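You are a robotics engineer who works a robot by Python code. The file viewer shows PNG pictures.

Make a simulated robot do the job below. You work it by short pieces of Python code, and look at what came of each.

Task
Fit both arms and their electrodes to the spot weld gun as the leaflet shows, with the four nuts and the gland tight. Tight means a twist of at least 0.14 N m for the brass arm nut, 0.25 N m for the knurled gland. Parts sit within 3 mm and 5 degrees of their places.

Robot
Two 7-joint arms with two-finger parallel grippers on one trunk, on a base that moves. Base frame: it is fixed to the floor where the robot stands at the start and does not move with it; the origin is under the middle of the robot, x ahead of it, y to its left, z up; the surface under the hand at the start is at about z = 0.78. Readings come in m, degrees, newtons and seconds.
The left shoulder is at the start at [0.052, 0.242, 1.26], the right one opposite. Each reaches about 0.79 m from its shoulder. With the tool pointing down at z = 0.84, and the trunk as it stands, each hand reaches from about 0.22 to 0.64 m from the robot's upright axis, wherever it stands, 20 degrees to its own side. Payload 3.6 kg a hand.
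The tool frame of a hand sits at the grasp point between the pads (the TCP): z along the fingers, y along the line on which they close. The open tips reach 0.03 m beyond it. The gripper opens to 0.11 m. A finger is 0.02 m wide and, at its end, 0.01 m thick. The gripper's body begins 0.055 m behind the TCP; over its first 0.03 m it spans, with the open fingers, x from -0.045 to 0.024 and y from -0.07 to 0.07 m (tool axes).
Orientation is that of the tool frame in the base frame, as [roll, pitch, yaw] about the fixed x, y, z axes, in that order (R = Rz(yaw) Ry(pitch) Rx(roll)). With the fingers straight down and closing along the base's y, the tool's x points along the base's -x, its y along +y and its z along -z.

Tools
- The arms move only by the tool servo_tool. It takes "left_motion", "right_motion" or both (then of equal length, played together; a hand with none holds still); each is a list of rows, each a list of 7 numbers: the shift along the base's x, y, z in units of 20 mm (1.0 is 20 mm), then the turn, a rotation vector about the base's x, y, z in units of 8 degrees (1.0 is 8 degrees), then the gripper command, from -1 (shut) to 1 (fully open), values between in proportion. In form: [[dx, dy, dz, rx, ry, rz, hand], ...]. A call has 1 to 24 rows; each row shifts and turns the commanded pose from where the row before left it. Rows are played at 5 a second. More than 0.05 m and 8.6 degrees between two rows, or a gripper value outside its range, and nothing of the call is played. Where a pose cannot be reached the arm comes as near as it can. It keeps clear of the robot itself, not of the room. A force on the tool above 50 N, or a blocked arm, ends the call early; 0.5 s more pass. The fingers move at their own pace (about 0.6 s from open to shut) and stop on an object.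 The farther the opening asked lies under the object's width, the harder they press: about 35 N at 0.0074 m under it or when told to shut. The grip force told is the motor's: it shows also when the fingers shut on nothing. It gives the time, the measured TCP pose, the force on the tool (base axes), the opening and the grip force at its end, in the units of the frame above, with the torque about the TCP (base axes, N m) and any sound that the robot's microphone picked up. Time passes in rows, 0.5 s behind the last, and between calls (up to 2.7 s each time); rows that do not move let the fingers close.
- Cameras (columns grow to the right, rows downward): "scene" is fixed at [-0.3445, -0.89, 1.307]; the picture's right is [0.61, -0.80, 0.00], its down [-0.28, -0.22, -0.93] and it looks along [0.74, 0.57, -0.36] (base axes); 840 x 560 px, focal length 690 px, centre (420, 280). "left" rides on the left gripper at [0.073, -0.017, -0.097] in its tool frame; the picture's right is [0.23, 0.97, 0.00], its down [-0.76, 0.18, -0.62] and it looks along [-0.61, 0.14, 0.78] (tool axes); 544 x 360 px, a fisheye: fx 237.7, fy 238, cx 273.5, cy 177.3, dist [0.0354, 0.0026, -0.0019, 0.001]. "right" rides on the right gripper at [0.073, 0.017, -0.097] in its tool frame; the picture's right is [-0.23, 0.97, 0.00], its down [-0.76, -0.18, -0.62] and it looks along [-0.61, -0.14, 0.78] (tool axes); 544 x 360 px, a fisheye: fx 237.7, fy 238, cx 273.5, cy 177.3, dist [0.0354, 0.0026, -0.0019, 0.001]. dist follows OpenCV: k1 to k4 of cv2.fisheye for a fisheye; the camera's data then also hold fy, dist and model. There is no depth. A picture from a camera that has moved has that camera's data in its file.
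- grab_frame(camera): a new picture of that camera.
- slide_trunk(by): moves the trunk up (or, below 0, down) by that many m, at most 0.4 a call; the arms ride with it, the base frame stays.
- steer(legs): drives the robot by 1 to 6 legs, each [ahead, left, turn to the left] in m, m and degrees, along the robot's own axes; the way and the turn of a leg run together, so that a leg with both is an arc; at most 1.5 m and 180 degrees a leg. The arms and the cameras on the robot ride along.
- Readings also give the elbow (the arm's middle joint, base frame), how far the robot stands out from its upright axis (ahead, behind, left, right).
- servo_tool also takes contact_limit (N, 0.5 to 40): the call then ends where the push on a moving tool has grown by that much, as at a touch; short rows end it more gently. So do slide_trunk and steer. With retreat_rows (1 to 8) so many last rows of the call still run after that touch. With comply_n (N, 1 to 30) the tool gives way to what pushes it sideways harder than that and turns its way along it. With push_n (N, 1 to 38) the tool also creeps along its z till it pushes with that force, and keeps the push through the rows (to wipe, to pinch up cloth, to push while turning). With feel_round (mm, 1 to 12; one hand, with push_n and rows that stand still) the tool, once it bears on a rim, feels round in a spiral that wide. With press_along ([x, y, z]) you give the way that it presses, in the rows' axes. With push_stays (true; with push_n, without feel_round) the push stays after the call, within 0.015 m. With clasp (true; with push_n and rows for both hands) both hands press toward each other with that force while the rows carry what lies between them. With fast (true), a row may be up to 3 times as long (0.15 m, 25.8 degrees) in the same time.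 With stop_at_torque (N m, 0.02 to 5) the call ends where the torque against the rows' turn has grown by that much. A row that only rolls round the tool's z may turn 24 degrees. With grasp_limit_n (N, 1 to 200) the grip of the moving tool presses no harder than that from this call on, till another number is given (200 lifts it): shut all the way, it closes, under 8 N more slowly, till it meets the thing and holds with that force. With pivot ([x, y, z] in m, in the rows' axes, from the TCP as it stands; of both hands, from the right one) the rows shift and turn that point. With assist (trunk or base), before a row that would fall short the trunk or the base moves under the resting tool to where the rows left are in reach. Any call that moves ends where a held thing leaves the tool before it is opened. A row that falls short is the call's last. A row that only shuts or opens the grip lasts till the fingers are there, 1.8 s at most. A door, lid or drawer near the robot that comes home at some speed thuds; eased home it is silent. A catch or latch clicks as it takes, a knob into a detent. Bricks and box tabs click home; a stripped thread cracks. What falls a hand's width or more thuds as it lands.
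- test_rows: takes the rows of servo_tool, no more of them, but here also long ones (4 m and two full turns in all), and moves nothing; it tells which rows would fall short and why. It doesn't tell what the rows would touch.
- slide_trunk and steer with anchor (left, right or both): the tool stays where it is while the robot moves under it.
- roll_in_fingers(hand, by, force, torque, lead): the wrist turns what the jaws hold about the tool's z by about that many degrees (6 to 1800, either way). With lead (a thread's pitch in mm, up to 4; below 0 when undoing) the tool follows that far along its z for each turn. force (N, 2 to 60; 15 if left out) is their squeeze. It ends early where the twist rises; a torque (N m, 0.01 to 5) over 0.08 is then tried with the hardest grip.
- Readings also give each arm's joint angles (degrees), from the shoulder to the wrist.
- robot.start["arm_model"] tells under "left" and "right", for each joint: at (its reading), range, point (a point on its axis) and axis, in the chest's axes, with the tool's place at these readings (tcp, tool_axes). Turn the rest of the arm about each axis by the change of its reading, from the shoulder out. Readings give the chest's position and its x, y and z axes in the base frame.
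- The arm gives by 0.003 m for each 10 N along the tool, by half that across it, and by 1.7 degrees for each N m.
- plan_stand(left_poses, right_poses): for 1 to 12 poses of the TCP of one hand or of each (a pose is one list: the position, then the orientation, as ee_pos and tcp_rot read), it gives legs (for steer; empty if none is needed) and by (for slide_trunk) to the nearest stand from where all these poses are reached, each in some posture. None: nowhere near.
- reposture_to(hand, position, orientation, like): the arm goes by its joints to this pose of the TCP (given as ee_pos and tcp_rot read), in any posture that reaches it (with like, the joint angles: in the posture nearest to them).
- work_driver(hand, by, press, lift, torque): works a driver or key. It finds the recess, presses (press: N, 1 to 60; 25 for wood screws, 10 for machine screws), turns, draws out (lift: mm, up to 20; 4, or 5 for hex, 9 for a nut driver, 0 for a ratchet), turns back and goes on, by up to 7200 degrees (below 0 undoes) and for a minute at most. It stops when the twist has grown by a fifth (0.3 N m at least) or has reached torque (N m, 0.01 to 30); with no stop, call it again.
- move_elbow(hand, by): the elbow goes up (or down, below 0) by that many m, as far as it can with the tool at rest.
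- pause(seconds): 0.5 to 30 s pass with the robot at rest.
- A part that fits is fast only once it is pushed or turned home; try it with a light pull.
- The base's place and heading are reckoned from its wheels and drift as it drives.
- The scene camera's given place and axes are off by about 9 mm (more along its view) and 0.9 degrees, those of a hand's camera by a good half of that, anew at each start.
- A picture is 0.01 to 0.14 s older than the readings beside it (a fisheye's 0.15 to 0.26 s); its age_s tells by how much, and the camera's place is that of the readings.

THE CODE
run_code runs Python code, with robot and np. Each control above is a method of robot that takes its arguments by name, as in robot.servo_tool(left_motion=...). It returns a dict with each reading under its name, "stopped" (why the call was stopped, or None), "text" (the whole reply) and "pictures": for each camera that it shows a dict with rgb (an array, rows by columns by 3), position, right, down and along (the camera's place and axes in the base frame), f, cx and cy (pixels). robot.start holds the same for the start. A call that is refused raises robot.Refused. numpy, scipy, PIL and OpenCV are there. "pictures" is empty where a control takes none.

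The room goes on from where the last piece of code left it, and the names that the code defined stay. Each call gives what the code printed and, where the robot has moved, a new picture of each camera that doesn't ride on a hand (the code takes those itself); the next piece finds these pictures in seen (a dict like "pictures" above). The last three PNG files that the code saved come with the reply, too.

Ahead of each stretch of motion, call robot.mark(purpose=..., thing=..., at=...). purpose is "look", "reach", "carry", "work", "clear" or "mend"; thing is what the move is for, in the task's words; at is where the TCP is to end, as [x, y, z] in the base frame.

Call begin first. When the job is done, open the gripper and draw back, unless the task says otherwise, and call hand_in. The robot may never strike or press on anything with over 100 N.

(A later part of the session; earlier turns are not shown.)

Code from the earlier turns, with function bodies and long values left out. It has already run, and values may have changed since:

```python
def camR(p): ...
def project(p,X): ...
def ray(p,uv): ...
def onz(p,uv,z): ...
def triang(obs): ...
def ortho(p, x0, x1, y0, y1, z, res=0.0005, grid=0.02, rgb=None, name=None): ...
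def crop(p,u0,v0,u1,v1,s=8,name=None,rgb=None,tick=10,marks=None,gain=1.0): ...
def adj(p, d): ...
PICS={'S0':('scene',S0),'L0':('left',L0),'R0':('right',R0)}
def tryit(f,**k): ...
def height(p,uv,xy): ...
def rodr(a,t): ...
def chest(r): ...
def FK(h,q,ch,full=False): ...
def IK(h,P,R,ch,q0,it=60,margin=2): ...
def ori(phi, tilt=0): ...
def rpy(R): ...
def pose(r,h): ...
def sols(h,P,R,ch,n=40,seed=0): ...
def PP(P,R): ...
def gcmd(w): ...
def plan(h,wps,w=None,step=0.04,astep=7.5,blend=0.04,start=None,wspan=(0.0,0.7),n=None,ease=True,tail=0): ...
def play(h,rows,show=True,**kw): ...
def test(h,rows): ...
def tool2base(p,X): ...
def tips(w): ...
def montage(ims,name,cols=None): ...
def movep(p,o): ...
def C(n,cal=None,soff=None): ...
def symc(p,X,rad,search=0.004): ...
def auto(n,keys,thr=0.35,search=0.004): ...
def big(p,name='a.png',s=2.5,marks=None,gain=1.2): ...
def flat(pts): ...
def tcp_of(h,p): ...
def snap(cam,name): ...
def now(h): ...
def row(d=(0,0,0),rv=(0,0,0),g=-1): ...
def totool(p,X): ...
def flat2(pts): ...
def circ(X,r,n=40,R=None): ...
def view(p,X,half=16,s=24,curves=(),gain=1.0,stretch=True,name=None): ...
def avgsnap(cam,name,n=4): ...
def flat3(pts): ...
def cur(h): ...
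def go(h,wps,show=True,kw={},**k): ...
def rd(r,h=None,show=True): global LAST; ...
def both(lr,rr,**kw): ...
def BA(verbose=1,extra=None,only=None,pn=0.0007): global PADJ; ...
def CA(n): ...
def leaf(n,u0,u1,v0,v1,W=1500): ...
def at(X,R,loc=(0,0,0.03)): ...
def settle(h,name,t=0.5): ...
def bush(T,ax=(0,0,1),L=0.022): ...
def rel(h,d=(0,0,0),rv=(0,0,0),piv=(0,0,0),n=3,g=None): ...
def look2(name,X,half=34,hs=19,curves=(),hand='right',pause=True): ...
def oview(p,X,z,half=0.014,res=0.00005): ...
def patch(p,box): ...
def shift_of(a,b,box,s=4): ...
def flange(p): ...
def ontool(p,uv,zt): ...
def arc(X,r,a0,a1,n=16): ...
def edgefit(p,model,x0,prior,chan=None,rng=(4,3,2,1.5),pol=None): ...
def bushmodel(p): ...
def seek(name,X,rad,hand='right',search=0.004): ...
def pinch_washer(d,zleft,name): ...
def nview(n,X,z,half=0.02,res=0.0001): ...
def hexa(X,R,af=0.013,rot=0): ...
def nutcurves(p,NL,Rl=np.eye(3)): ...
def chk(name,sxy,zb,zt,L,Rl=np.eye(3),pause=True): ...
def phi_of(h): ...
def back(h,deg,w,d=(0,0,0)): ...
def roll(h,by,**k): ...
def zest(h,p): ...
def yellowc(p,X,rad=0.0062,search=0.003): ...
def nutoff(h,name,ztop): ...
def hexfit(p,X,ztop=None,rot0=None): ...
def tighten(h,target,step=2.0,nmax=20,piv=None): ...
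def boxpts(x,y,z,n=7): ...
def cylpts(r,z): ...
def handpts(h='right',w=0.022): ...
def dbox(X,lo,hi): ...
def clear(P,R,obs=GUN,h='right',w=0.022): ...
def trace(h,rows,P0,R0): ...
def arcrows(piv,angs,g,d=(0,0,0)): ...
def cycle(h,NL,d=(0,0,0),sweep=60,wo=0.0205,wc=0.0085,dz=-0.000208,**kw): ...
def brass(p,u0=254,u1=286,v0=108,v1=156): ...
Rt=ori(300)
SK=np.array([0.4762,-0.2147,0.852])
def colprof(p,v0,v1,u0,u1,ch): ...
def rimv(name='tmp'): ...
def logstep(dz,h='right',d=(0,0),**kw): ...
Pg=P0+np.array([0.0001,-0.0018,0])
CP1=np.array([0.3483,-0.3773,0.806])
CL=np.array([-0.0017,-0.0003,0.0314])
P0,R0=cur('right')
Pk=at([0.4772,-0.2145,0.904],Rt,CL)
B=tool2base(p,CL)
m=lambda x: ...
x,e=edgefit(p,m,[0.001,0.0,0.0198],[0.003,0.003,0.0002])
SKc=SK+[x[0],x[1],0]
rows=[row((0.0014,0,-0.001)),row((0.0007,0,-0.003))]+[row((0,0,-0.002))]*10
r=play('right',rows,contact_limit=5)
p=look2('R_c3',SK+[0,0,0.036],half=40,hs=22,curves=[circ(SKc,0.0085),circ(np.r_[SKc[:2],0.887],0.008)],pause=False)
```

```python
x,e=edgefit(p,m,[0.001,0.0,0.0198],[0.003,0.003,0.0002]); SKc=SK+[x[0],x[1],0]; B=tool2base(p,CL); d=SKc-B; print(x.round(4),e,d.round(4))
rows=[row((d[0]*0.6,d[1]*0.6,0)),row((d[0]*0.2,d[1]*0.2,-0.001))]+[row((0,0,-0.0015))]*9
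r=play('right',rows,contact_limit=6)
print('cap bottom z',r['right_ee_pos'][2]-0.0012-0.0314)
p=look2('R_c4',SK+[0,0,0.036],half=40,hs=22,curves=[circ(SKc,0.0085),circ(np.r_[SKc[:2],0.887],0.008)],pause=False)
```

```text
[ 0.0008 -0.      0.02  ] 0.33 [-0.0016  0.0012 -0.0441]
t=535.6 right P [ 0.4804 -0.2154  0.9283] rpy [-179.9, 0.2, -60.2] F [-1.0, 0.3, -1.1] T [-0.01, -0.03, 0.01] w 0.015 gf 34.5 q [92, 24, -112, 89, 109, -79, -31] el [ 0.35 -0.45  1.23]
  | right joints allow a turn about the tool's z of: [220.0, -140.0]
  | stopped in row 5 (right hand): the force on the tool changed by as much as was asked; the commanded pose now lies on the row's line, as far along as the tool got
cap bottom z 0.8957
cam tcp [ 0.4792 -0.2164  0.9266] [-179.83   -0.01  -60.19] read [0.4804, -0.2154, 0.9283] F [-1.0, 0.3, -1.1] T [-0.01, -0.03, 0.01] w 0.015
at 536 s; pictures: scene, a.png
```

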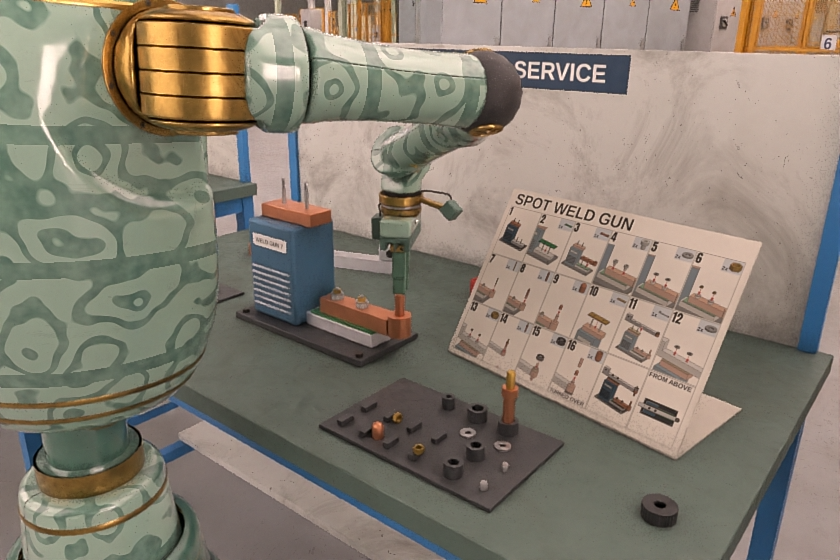

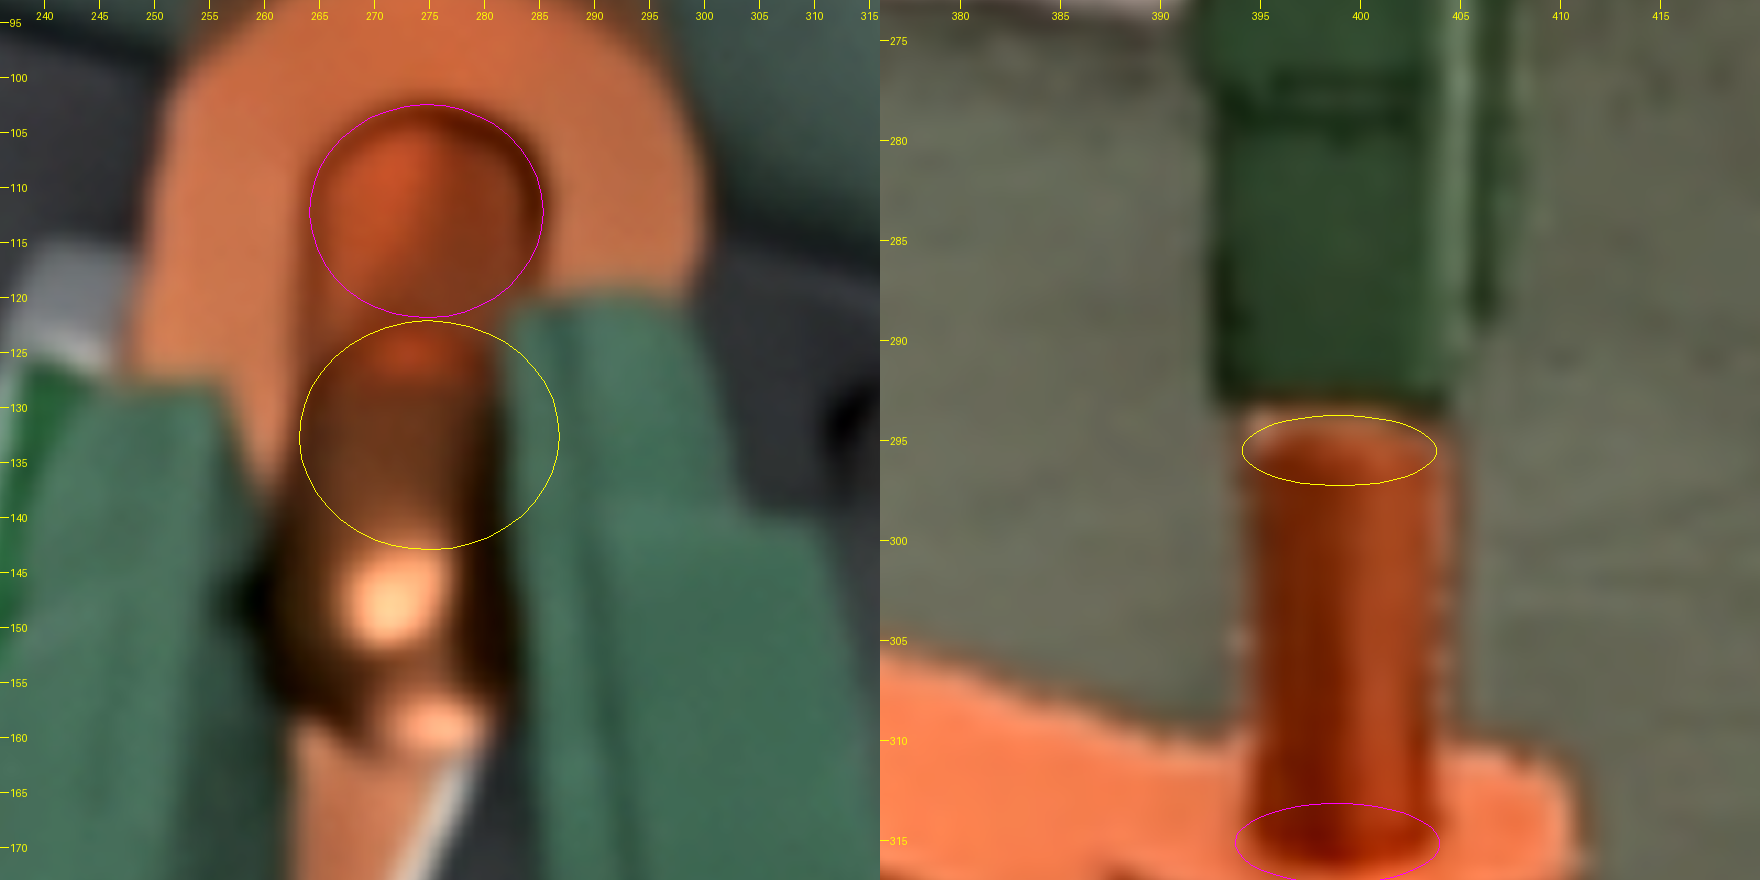

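```python
r=play('right',[row((-0.001,0.0002,0.0015)),row((-0.0012,0.0002,0.0005)),row()])
def capoff(name,pause=False):
    p=settle('right',name) if pause else (avgsnap('right',name) and C(name))
    x,e=edgefit(p,m,[0.001,0.0,0.0198],[0.003,0.003,0.0002]); SKc=SK+[x[0],x[1],0]; B=tool2base(p,CL); d=SKc-B; print(x.round(4),e,'d',d.round(4),'B',B.round(4))
    look2(name,SK+[0,0,0.036],half=40,hs=22,curves=[circ(SKc,0.0085),circ(np.r_[SKc[:2],0.887],0.008),circ(B,0.008)],pause=False); return d
d=capoff('R_c5')
```

```text
t=536.3 right P [ 0.4757 -0.2153  0.9291] rpy [-179.8, 0.1, -60.2] F [0.4, 0.2, -0.6] T [0.02, -0.04, 0.01] w 0.015 gf 35.1 q [92, 24, -112, 90, 109, -79, -30] el [ 0.35 -0.45  1.24]
  | right joints allow a turn about the tool's z of: [220.0, -140.0]
[-0.0007  0.0013  0.0199] 0.36 d [ 0.0005 -0.0002 -0.0455] B [ 0.475  -0.2132  0.8975]
cam tcp [ 0.4755 -0.2149  0.9289] [-179.81    0.    -60.26] read [0.4757, -0.2153, 0.9291] F [0.4, 0.2, -0.6] T [0.02, -0.04, 0.01] w 0.015
at 536 s; pictures: scene, a.png
```

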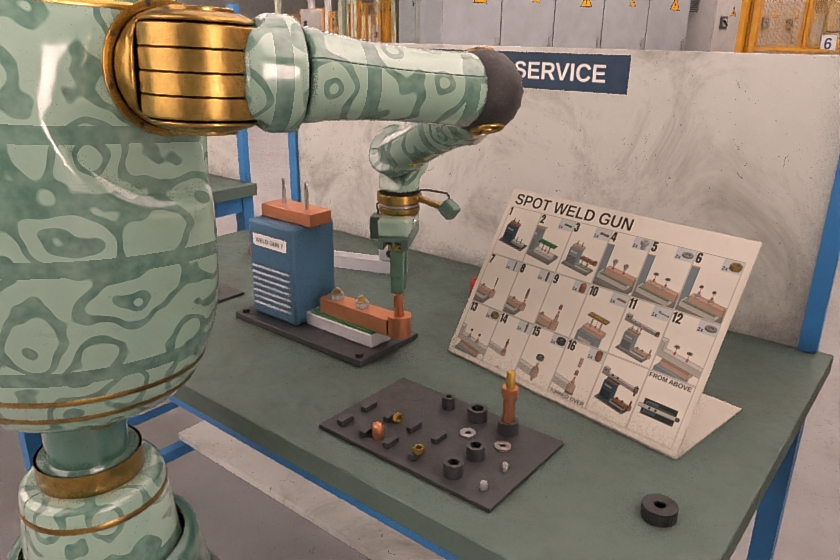

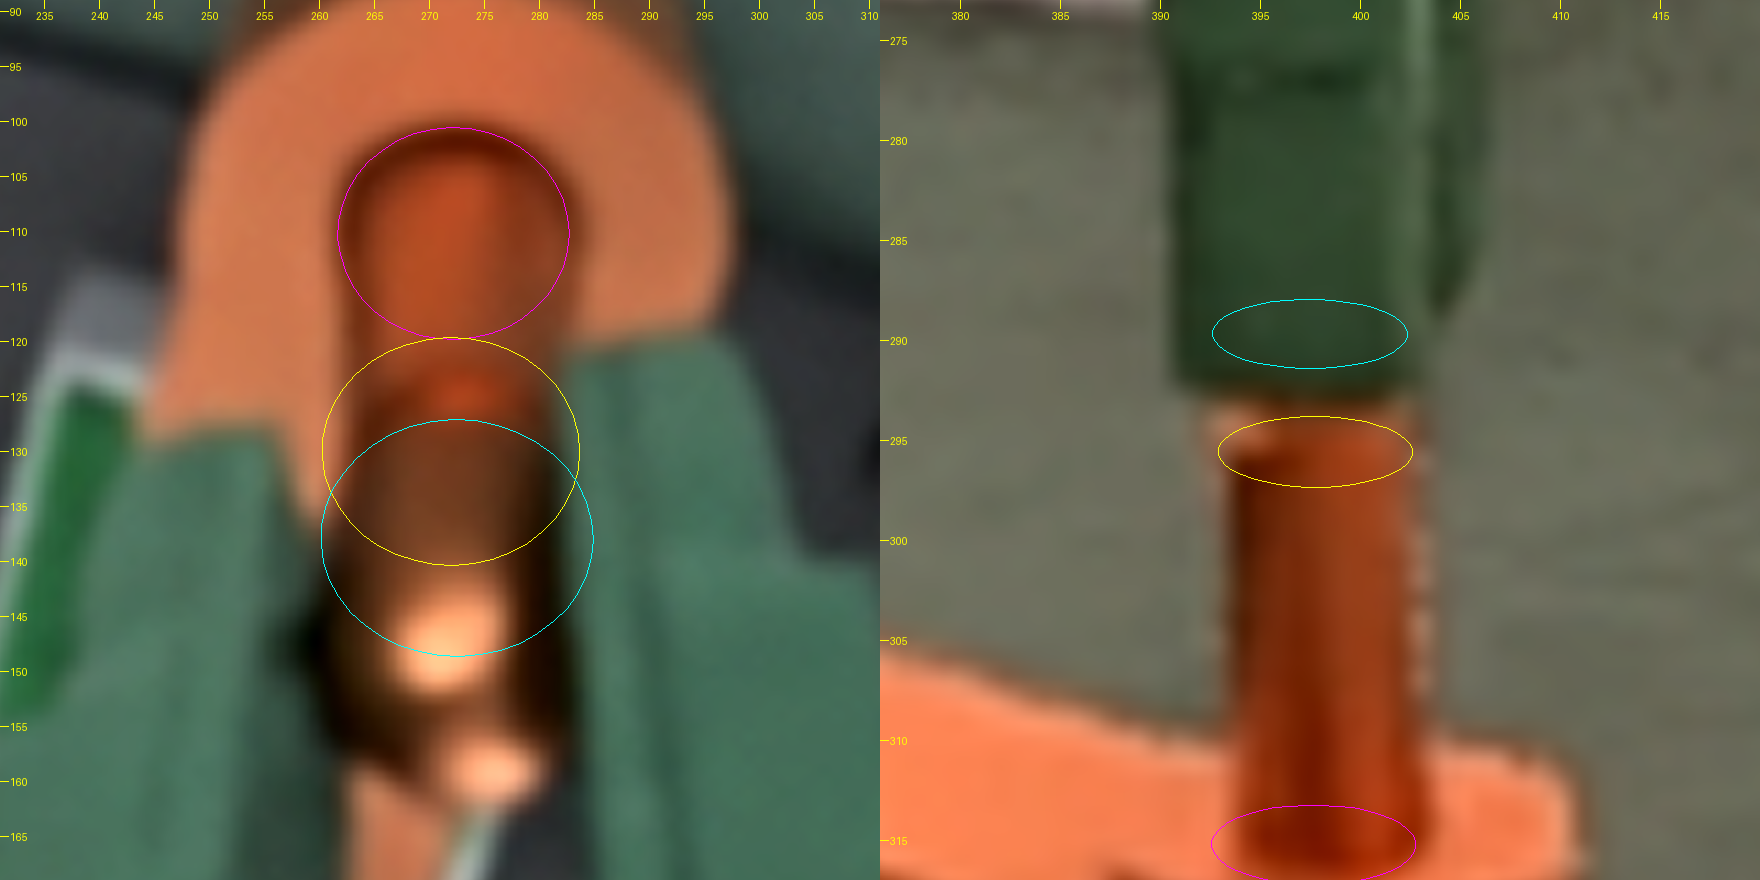

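```python
robot.mark(purpose='work',thing='first electrode cap',at=[0.4775,-0.216,0.9195])
r=logstep(-0.002,d=(0.001,-0.0005)); print()
for i in range(7):
    r=logstep(-0.002); print()
    if r['right_force'][2]>17: break
d=capoff('R_c6')
```

```text
dz -2.0 z 0.9276 F [-0.2, -0.8, -1.1] [] 
dz -2.0 z 0.9276 F [-0.1, 0.4, 3.2] [] 
dz -2.0 z 0.9269 F [0.1, 0.4, 6.2] [] 
dz -2.0 z 0.9267 F [1.2, -1.5, 9.0] [] 
dz -2.0 z 0.9254 F [1.2, -1.5, 12.8] [] 
dz -2.0 z 0.9259 F [0.1, -1.3, 15.9] [] 
dz -2.0 z 0.9222 F [-0.2, 0.2, 12.2] [] 
dz -2.0 z 0.9216 F [0.4, -2.1, 14.8] [] 
[ 0.0006 -0.0003  0.0199] 0.21 d [-0.0005 -0.0004 -0.0363] B [ 0.4773 -0.2146  0.8883]
cam tcp [ 0.4776 -0.2163  0.9197] [-179.56   -0.25  -60.28] read [0.4782, -0.2161, 0.9216] F [0.4, -2.1, 14.8] T [-0.06, 0.02, -0.02] w 0.015
at 540 s; pictures: scene, a.png
```

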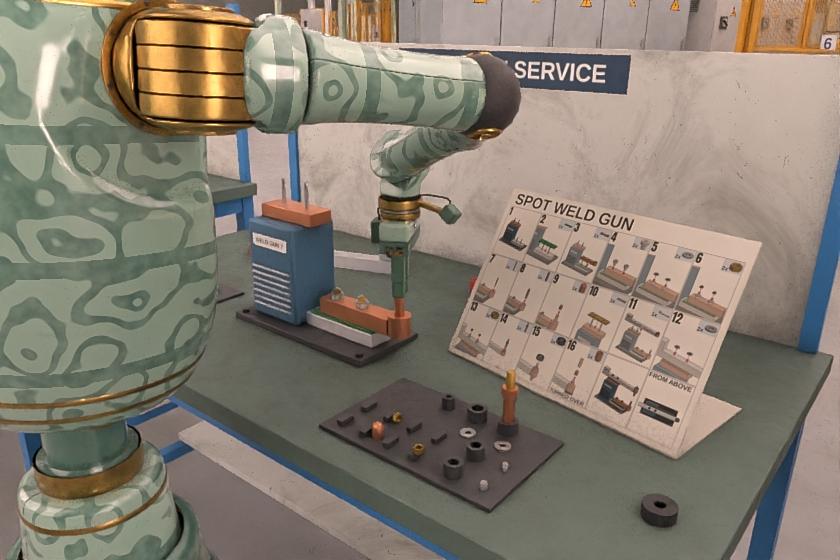

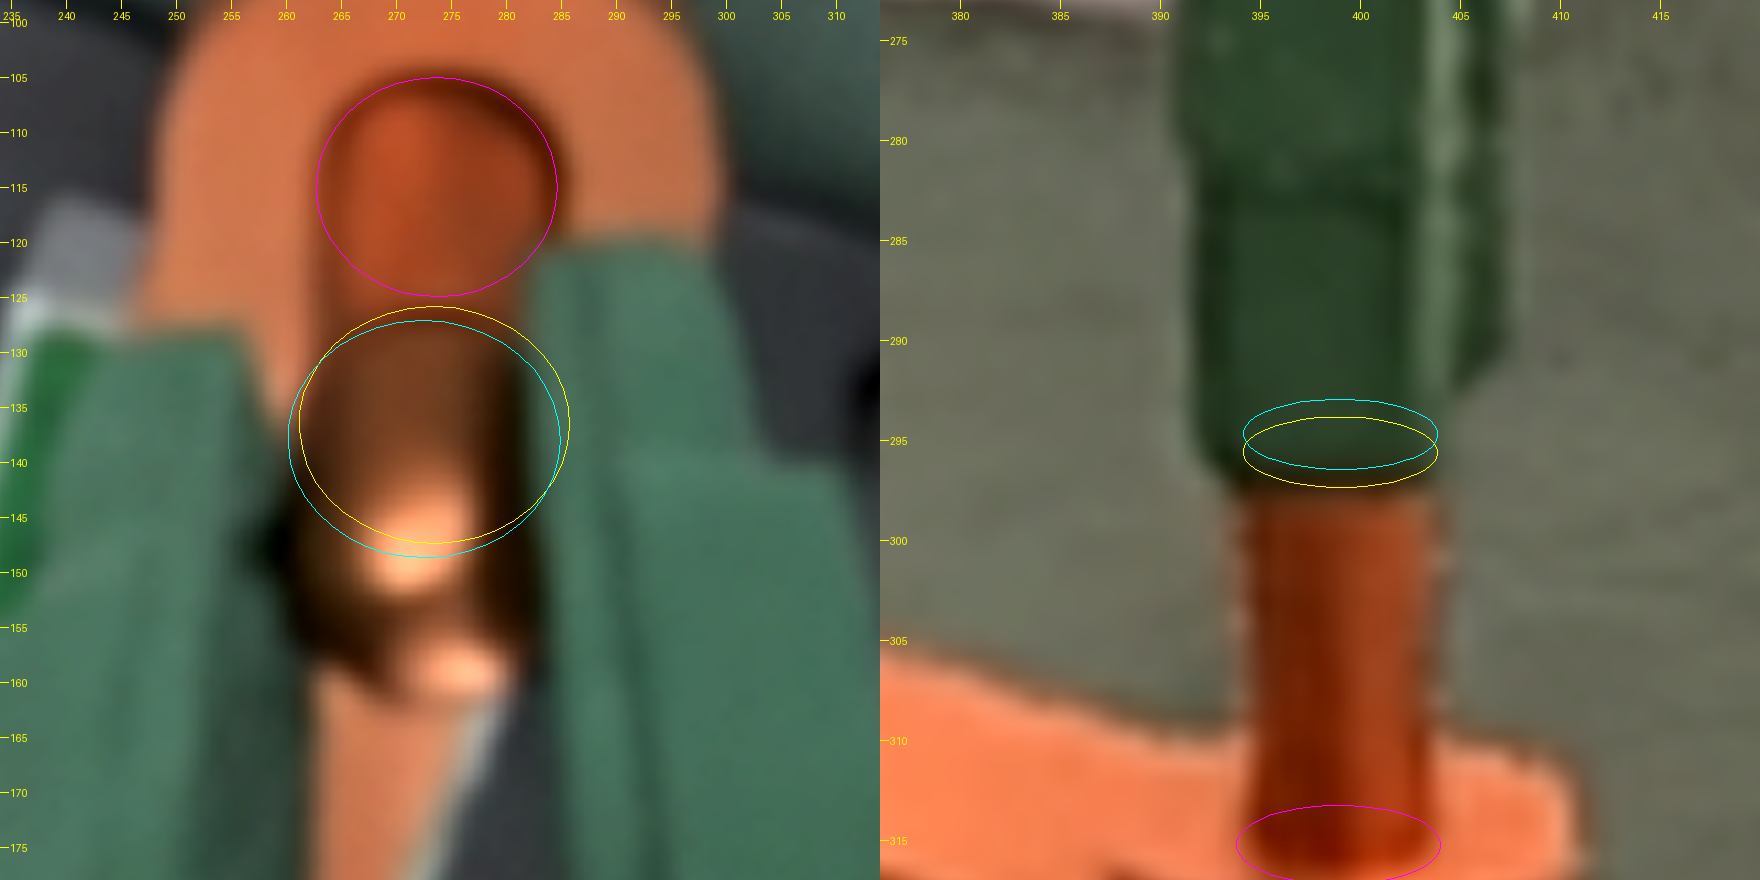

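```python
def hl(name='tmp'):
    avgsnap('right',name,n=3); p=C(name); a=p['rgb'].astype(float)
    w=np.clip(a[140:156,264:280,1]-np.percentile(a[140:156,264:280,1],70),0,None); v=(w.sum(1)*np.arange(140,156)).sum()/w.sum()
    x,e=edgefit(p,m,[0.001,0.0,0.0198],[0.003,0.003,0.0002]); vr=project(p,m(x)[0])[:,1].min()
    return round(float(v),2),round(float(vr),2)
print(hl())
for i in range(3):
    r=logstep(-0.0018); print(hl())
    if r['right_force'][2]>20: break
```

```text
(147.45, 90.89)
dz -1.8 z 0.9213 F [-1.1, -2.3, 20.6] [] (147.51, 91.4)
at 541 s; pictures: scene
```

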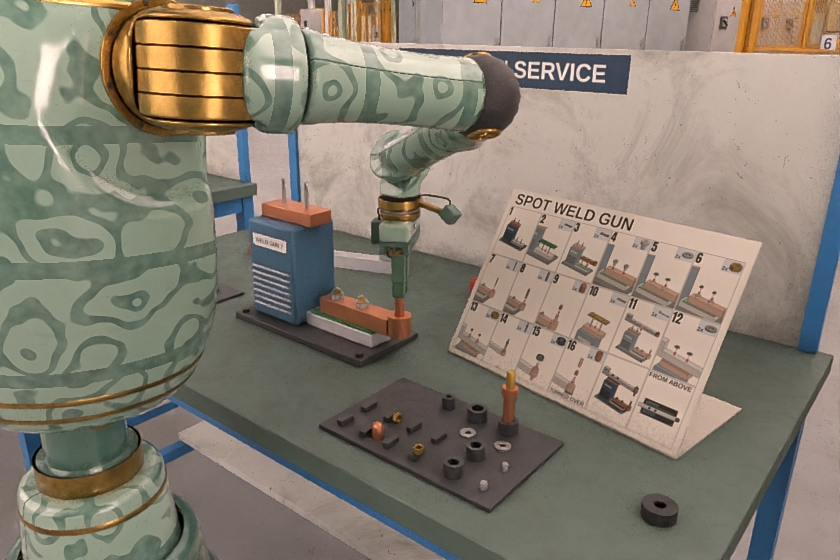

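```python
r=logstep(-0.002); print(hl())
Fz=r['right_force'][2]
r=play('right',[row((0,0,Fz*0.00022))]*2,show=False); print('eased',r['right_ee_pos'],r['right_force'],hl())
for i in range(4):
    r=logstep(0.0012); v=hl(); print(v)
    if r['right_force'][2]<-3.5 or v[1]<90.0: break
d=capoff('R_c7')
```

```text
dz -2.0 z 0.9204 F [-1.3, -2.4, 20.5] [] (147.62, 91.36)
eased [0.4787, -0.2155, 0.9204] [-0.9, -0.9, 3.1] (148.65, 92.08)
dz 1.2 z 0.9198 F [0.1, 1.1, 1.1] [] (148.74, 91.38)
dz 1.2 z 0.9209 F [0.1, 0.1, -1.5] [] (148.71, 91.93)
dz 1.2 z 0.9204 F [0.6, -0.2, -0.6] [] (148.73, 91.84)
dz 1.2 z 0.9224 F [1.7, -1.8, -1.8] [] (148.68, 90.87)
[0.0007 0.0011 0.02  ] 0.31 d [ 0.0003  0.0008 -0.0387] B [ 0.4766 -0.2145  0.8907]
cam tcp [ 0.477  -0.2161  0.9221] [-179.74   -0.18  -60.34] read [0.4779, -0.2168, 0.9224] F [1.7, -1.8, -1.8] T [-0.03, -0.1, -0.03] w 0.015
at 545 s; pictures: scene, a.png
```

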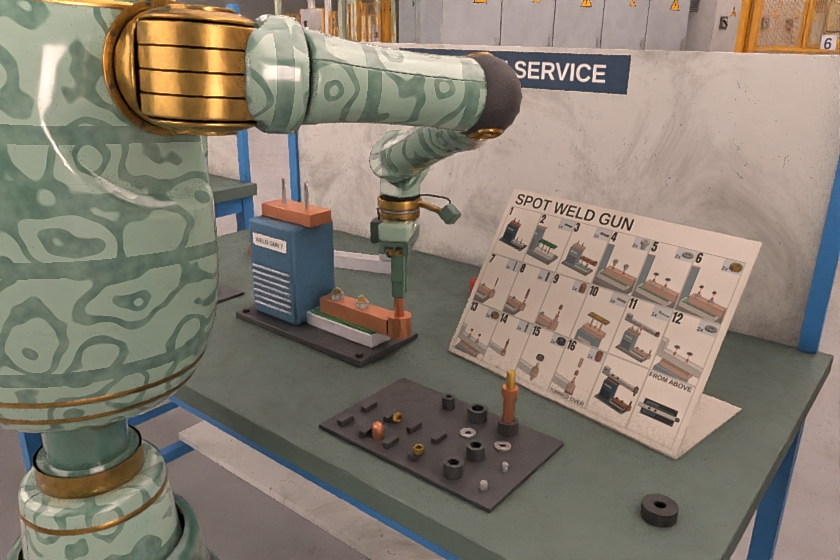

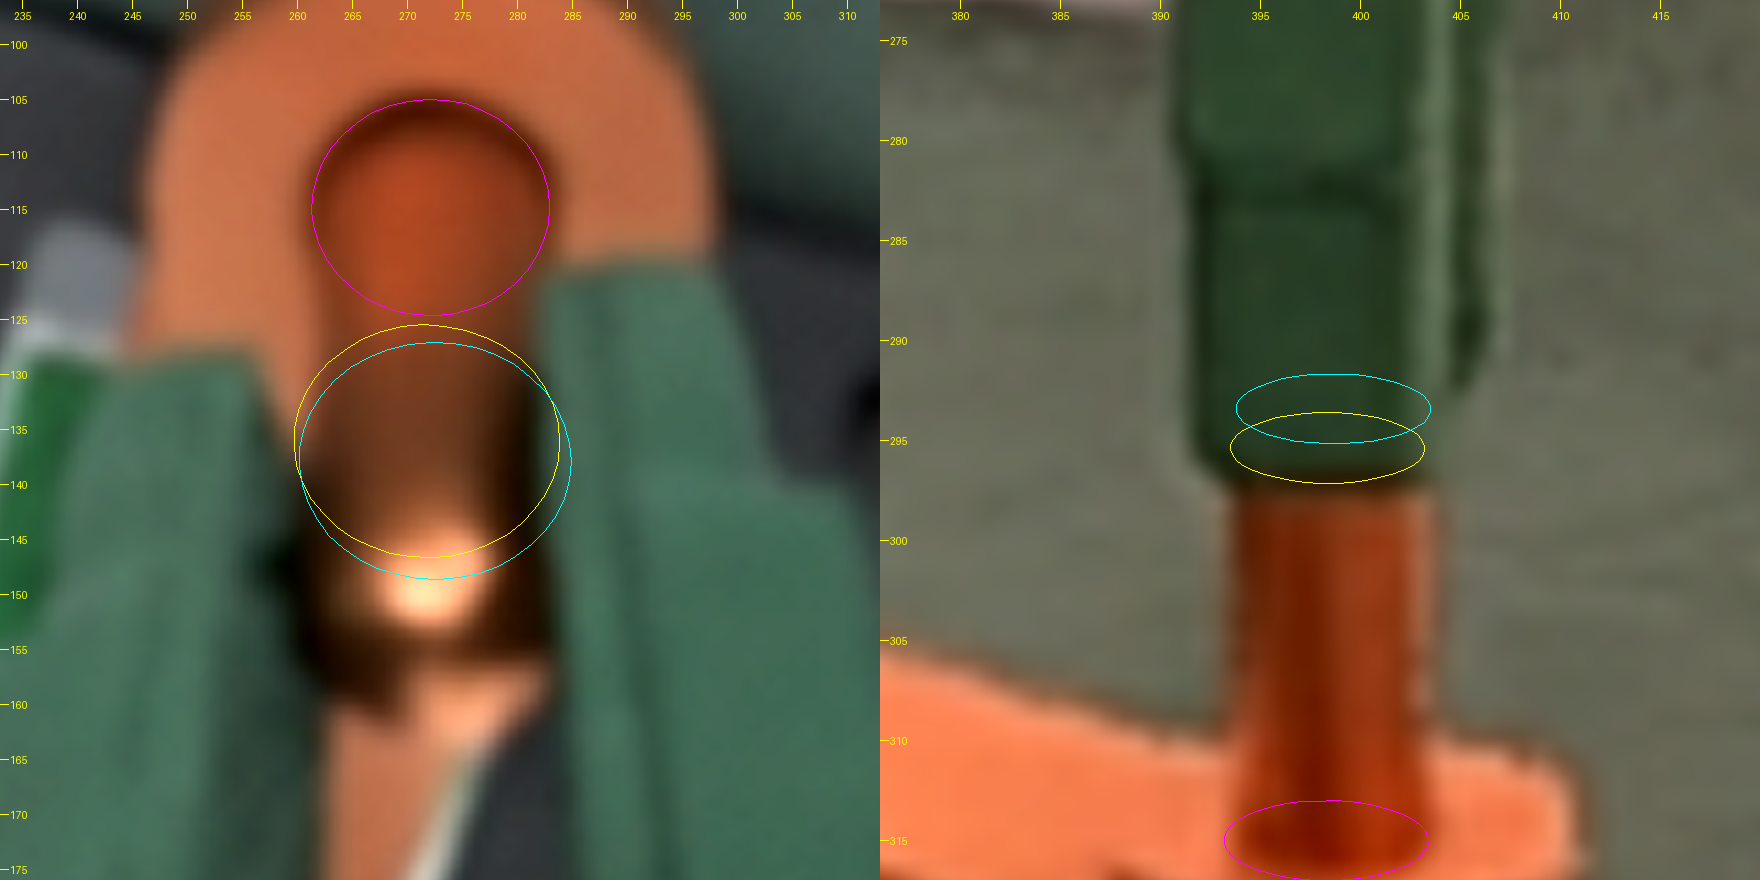

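```python
r=play('right',[row((0,0,-0.0015),g=-1)]*4,contact_limit=4)
UA=np.array([0.715,0.2,0.80])
L=[]
for n,(c,p) in PICS.items():
    if c=='scene': continue
    q=C(n); v=UA-q['position']; dist=np.linalg.norm(v); a=np.degrees(np.arccos(v@q['along']/dist))
    if a<62 and dist<0.62: L.append(n); print(n,c,round(dist,2),round(a),q['position'].round(2))
avgsnap('left','L_sh0'); big(C('L_sh0'),'a.png')
```

```text
t=546.2 right P [ 0.4782 -0.2161  0.9206] rpy [-180.0, 0.1, -60.3] F [-0.3, -0.5, 1.9] T [0.0, 0.02, -0.04] w 0.015 gf 34.6 q [90, 24, -112, 88, 108, -78, -31] el [ 0.34 -0.44  1.23]
  | right joints allow a turn about the tool's z of: [220.0, -140.0]
  | stopped in row 4 (right hand): the force on the tool changed by as much as was asked; the commanded pose now lies on the row's line, as far along as the tool got
L2 left 0.44 27 [0.34 0.25 1.01]
L3 left 0.41 38 [0.32 0.25 0.92]
L4 left 0.41 38 [0.32 0.25 0.91]
L5 left 0.59 44 [ 0.41 -0.23  1.06]
L6 left 0.49 43 [ 0.49 -0.19  0.99]
L7 left 0.49 43 [ 0.48 -0.19  0.99]
L8 left 0.49 44 [ 0.49 -0.19  0.99]
L9 left 0.47 48 [ 0.49 -0.19  0.94]
L10 left 0.51 41 [ 0.49 -0.2   1.02]
L16 left 0.52 42 [ 0.49 -0.22  1.01]
L17 left 0.51 45 [ 0.49 -0.22  0.97]
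L18 left 0.5 47 [ 0.49 -0.22  0.95]
L19 left 0.5 47 [ 0.49 -0.22  0.95]
L20 left 0.52 41 [ 0.49 -0.21  1.02]
R5 right 0.5 25 [ 0.46 -0.17  1.01]
R6 right 0.49 26 [ 0.46 -0.16  1.01]
R7 right 0.48 27 [ 0.46 -0.16  1.  ]
R8 right 0.48 29 [ 0.46 -0.16  0.98]
R9 right 0.48 28 [ 0.46 -0.16  0.98]
R10 right 0.49 36 [ 0.46 -0.18  0.96]
R11 right 0.49 36 [ 0.46 -0.18  0.96]
R12 right 0.49 36 [ 0.46 -0.18  0.96]
R13 right 0.49 36 [ 0.46 -0.18  0.96]
R16 right 0.53 29 [ 0.46 -0.2   1.02]
R17 right 0.51 33 [ 0.46 -0.2   0.98]
R20 right 0.48 28 [ 0.46 -0.16  0.99]
R21 right 0.48 28 [ 0.46 -0.16  0.99]
R22 right 0.48 28 [ 0.46 -0.16  0.98]
R23 right 0.48 29 [ 0.46 -0.16  0.98]
R26 right 0.52 31 [ 0.46 -0.2   1.01]
R27 right 0.52 32 [ 0.46 -0.2   1.  ]
R28 right 0.51 33 [ 0.46 -0.2   0.99]
R29 right 0.51 33 [ 0.46 -0.2   0.99]
R34 right 0.48 52 [ 0.4  -0.12  0.99]
R35 right 0.49 45 [ 0.5  -0.2   0.99]
R36 right 0.48 52 [ 0.41 -0.12  0.99]
R_b3 right 0.46 44 [ 0.51 -0.17  0.98]
R_b4 right 0.45 44 [ 0.51 -0.17  0.96]
R_b5 right 0.49 12 [ 0.41 -0.15  0.96]
R_b6 right 0.5 13 [ 0.41 -0.15  0.96]
tmp right 0.58 42 [ 0.5  -0.29  1.03]
R_b7 right 0.5 12 [ 0.41 -0.15  0.96]
R_b8 right 0.5 12 [ 0.41 -0.15  0.97]
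R_b9 right 0.47 35 [ 0.49 -0.18  0.96]
R_b10 right 0.45 44 [ 0.51 -0.17  0.96]
R_b11 right 0.45 44 [ 0.52 -0.17  0.96]
R_b12 right 0.46 41 [ 0.51 -0.18  0.96]
R_b13 right 0.49 18 [ 0.44 -0.17  0.96]
R_t2 right 0.58 42 [ 0.5  -0.29  1.03]
R_t3 right 0.57 44 [ 0.5  -0.29  1.  ]
R_t4 right 0.57 45 [ 0.5  -0.29  0.99]
R_t5 right 0.56 45 [ 0.5  -0.29  0.99]
R_t6 right 0.56 45 [ 0.5  -0.28  0.99]
R_t7 right 0.57 45 [ 0.5  -0.28  0.99]
R_t8 right 0.56 45 [ 0.5  -0.28  0.99]
R_s2 right 0.59 40 [ 0.5  -0.29  1.06]
R_s3 right 0.57 44 [ 0.5  -0.28  1.01]
R_s4 right 0.57 45 [ 0.5  -0.28  1.  ]
R_s5 right 0.57 45 [ 0.5  -0.28  1.  ]
R_s6 right 0.57 44 [ 0.5  -0.29  1.  ]
R_c2 right 0.59 41 [ 0.5  -0.29  1.04]
R_c3 right 0.58 42 [ 0.5  -0.29  1.03]
R_c4 right 0.58 42 [ 0.5  -0.29  1.03]
R_c5 right 0.58 42 [ 0.5  -0.29  1.03]
R_c6 right 0.58 42 [ 0.5  -0.29  1.02]
R_c7 right 0.58 42 [ 0.5  -0.29  1.03]
at 546 s; pictures: scene, a.png
```

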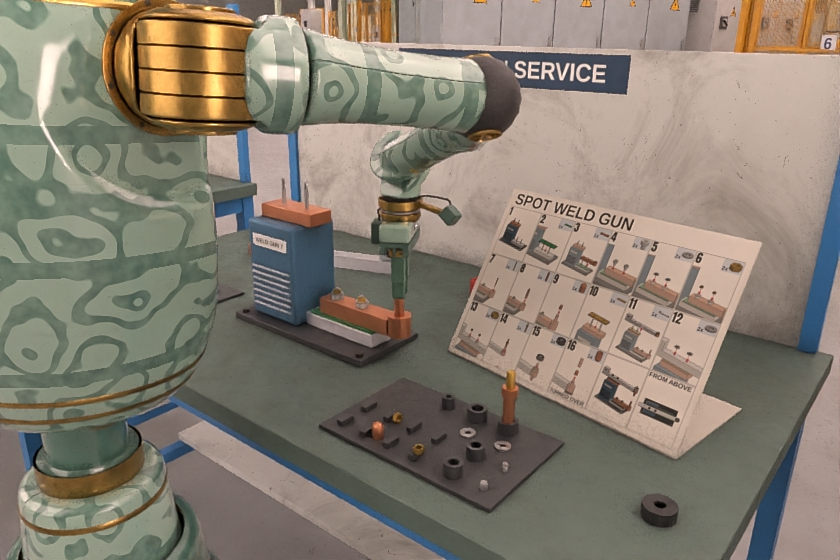

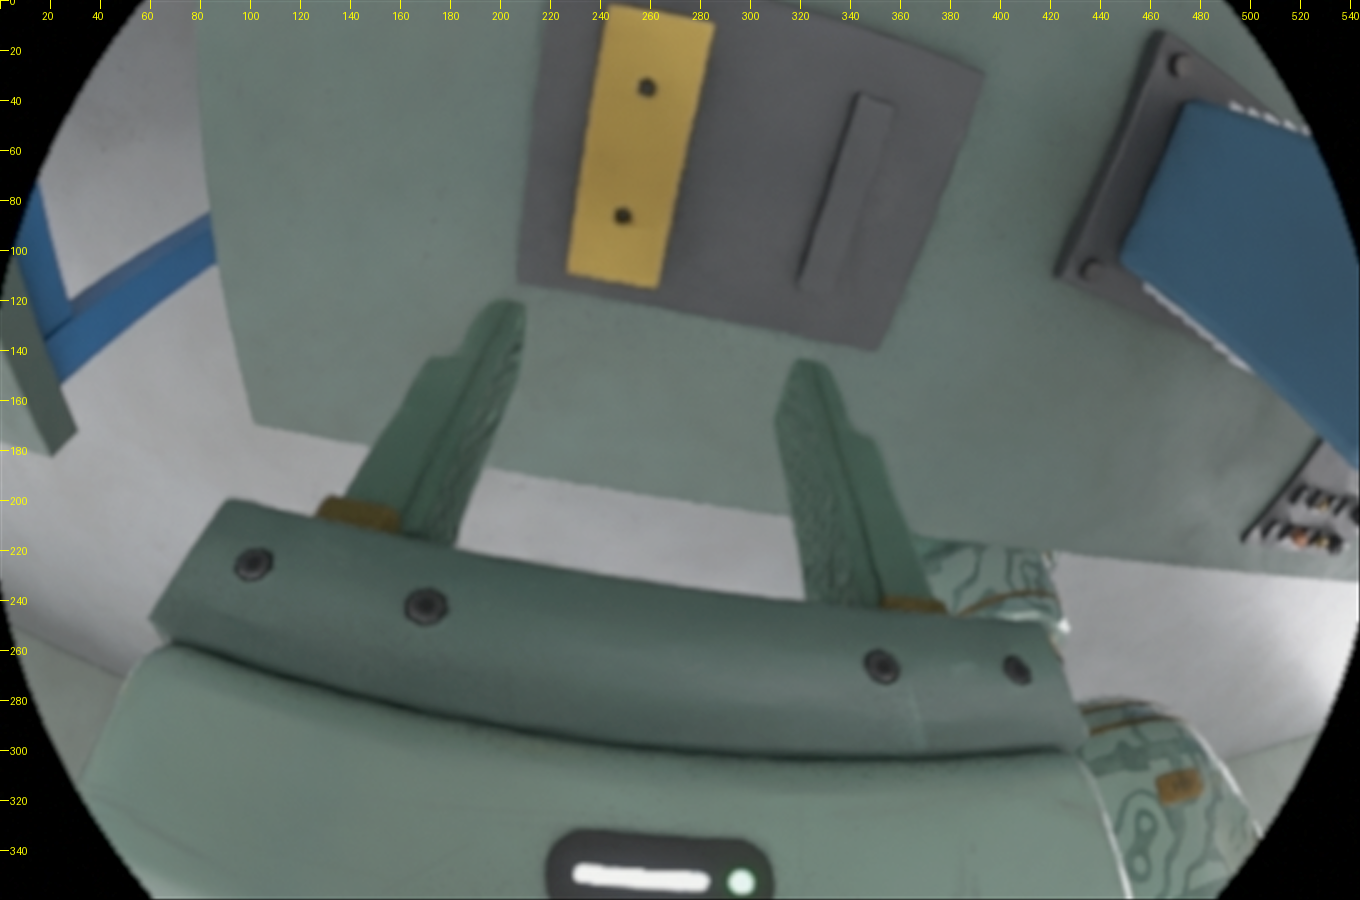

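```python
p=C('L_sh0')
im1=ortho(p,0.32,0.50,0.31,0.41,0.7985,res=0.0002,grid=0.01)
q=C('L2'); uv=project(q,UA); print(uv)
im2=crop(q,uv[0]-120,max(uv[1]-60,0),uv[0]+120,uv[1]+50,s=6,tick=20)
q=C('L3'); uv=project(q,UA); print(uv)
im3=crop(q,uv[0]-120,uv[1]-55,uv[0]+120,uv[1]+55,s=6,tick=20)
im1.save('a.png'); montage([im2,im3],'b.png',cols=1)
q=C('R_b5'); uv=project(q,UA); print(uv)
im4=crop(q,uv[0]-120,uv[1]-55,uv[0]+120,uv[1]+55,s=6,tick=20,gain=1.2)
q=C('R_b10'); uv=project(q,UA); print(uv)
im5=crop(q,uv[0]-120,uv[1]-55,uv[0]+120,uv[1]+55,s=6,tick=20,gain=1.2)
montage([im4,im5],'c.png',cols=1)
```

```text
[199.44053719 264.41970126]
[191.78949836 316.32631314]
[274.86724224 225.42434398]
[ 86.11737336 199.17063043]
at 546 s; pictures: a.png, b.png, c.png
```

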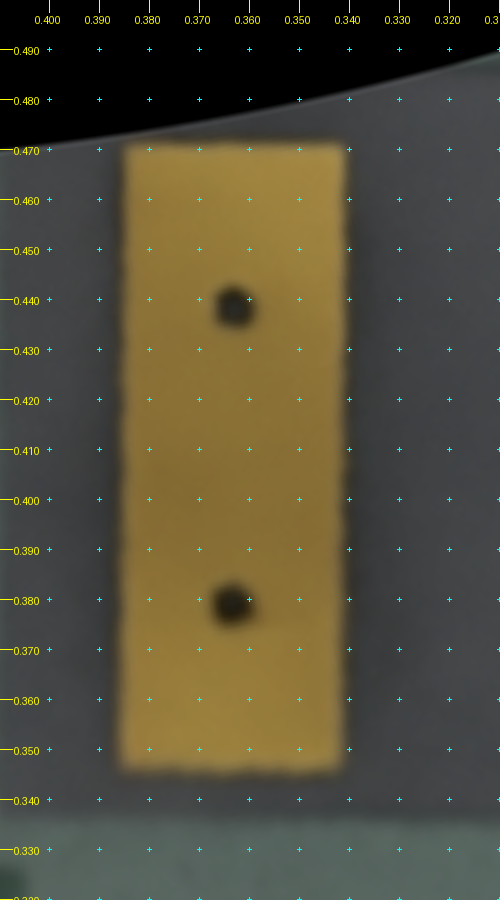

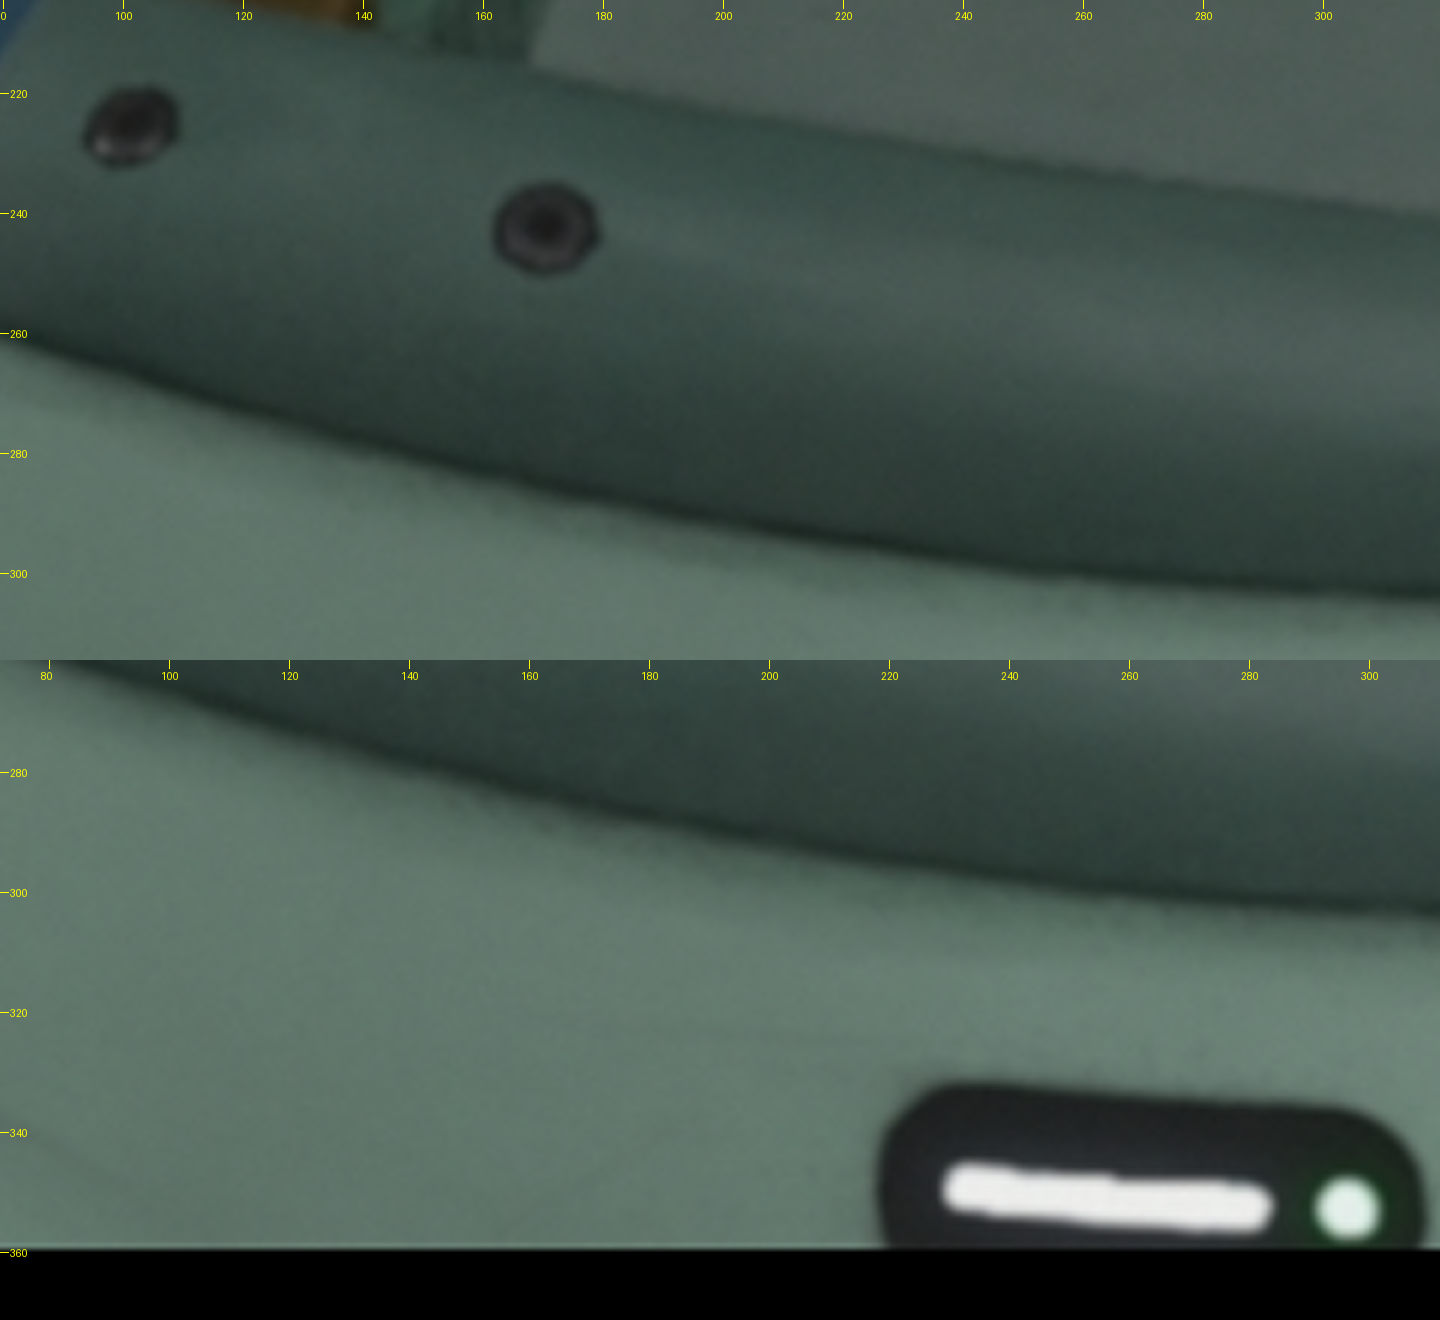

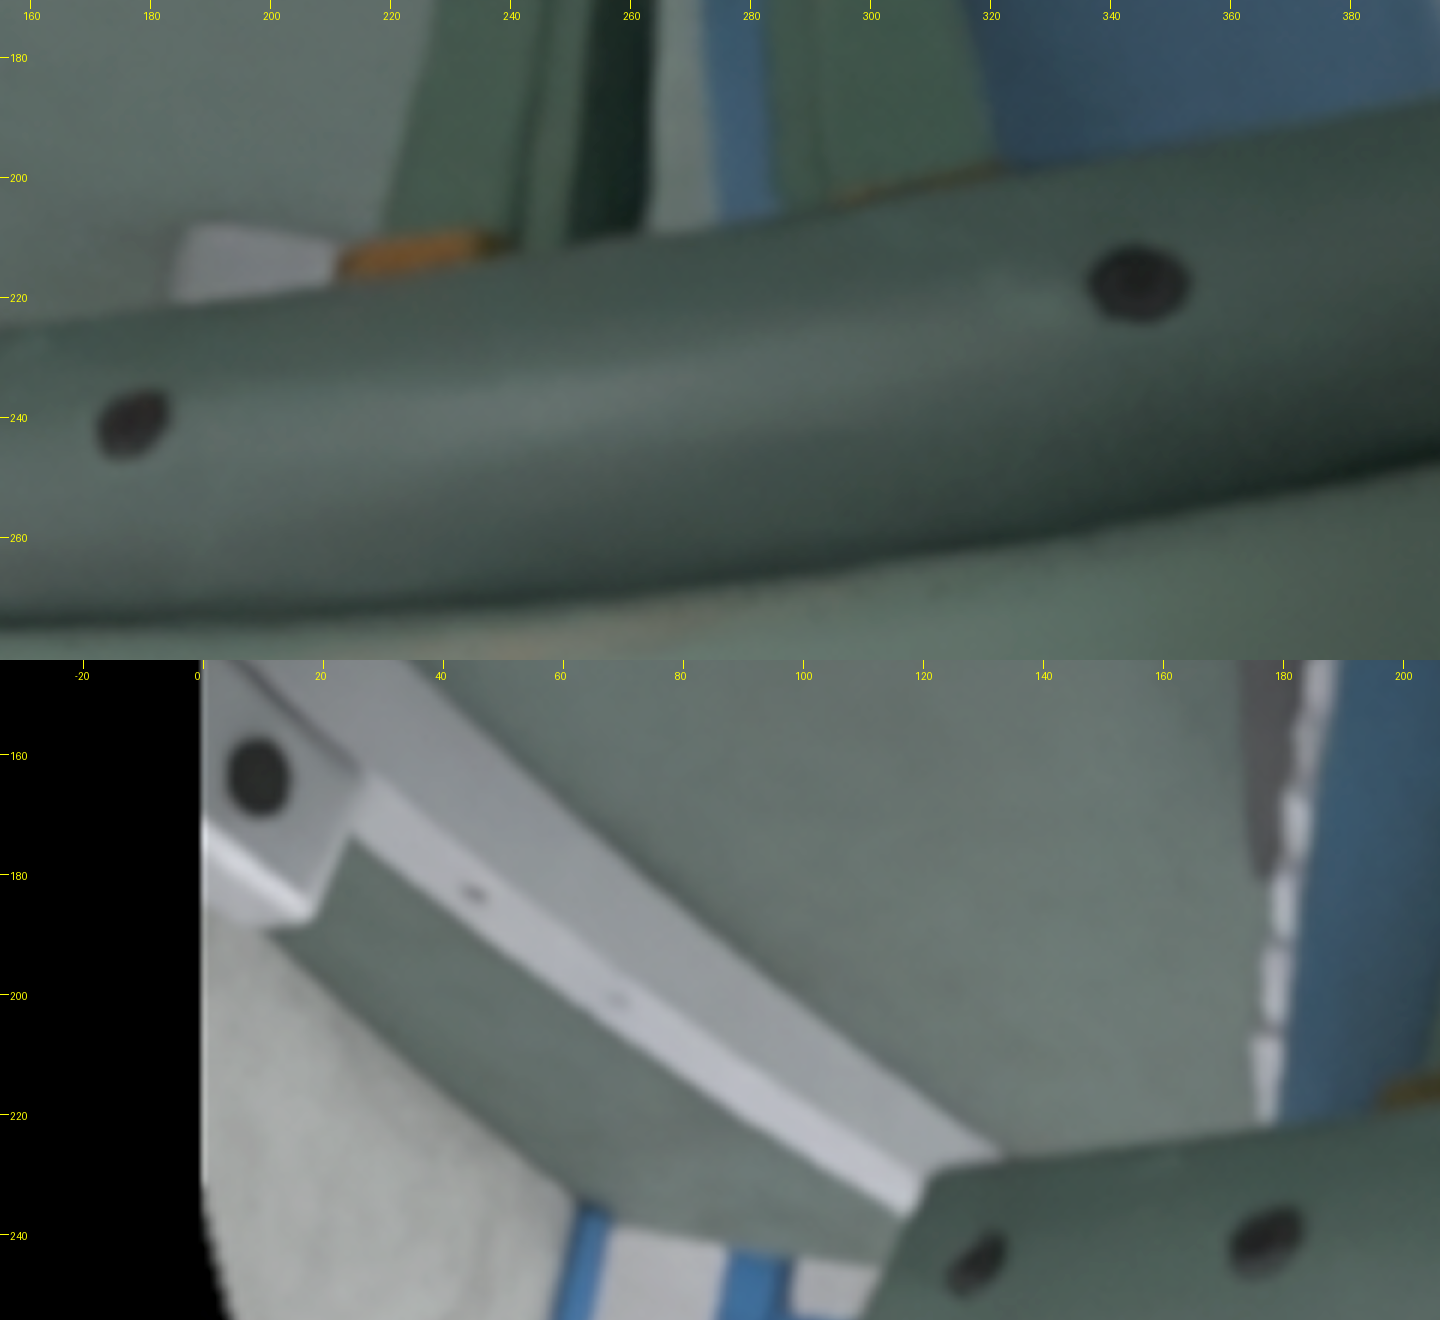

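```python
avgsnap('right','R_ua',n=8); q=C('R_ua'); uv=project(q,UA); print(uv)
im4=crop(q,0,max(uv[1]-70,0),240,uv[1]+60,s=6,tick=20,gain=1.2); im4.save('a.png')
ims=[ortho(C(n),0.60,0.86,-0.04,0.46,0.812,res=0.0004,grid=0.02) for n in('R_ua','R_b10')]
montage(ims,'b.png',cols=1)
avgsnap('scene','S9',n=8); crop(C('S9'),240,165,420,290,s=8,name='c.png',tick=10)
```

```text
[112.83536515 258.06274117]
at 546 s; pictures: a.png, b.png, c.png
```

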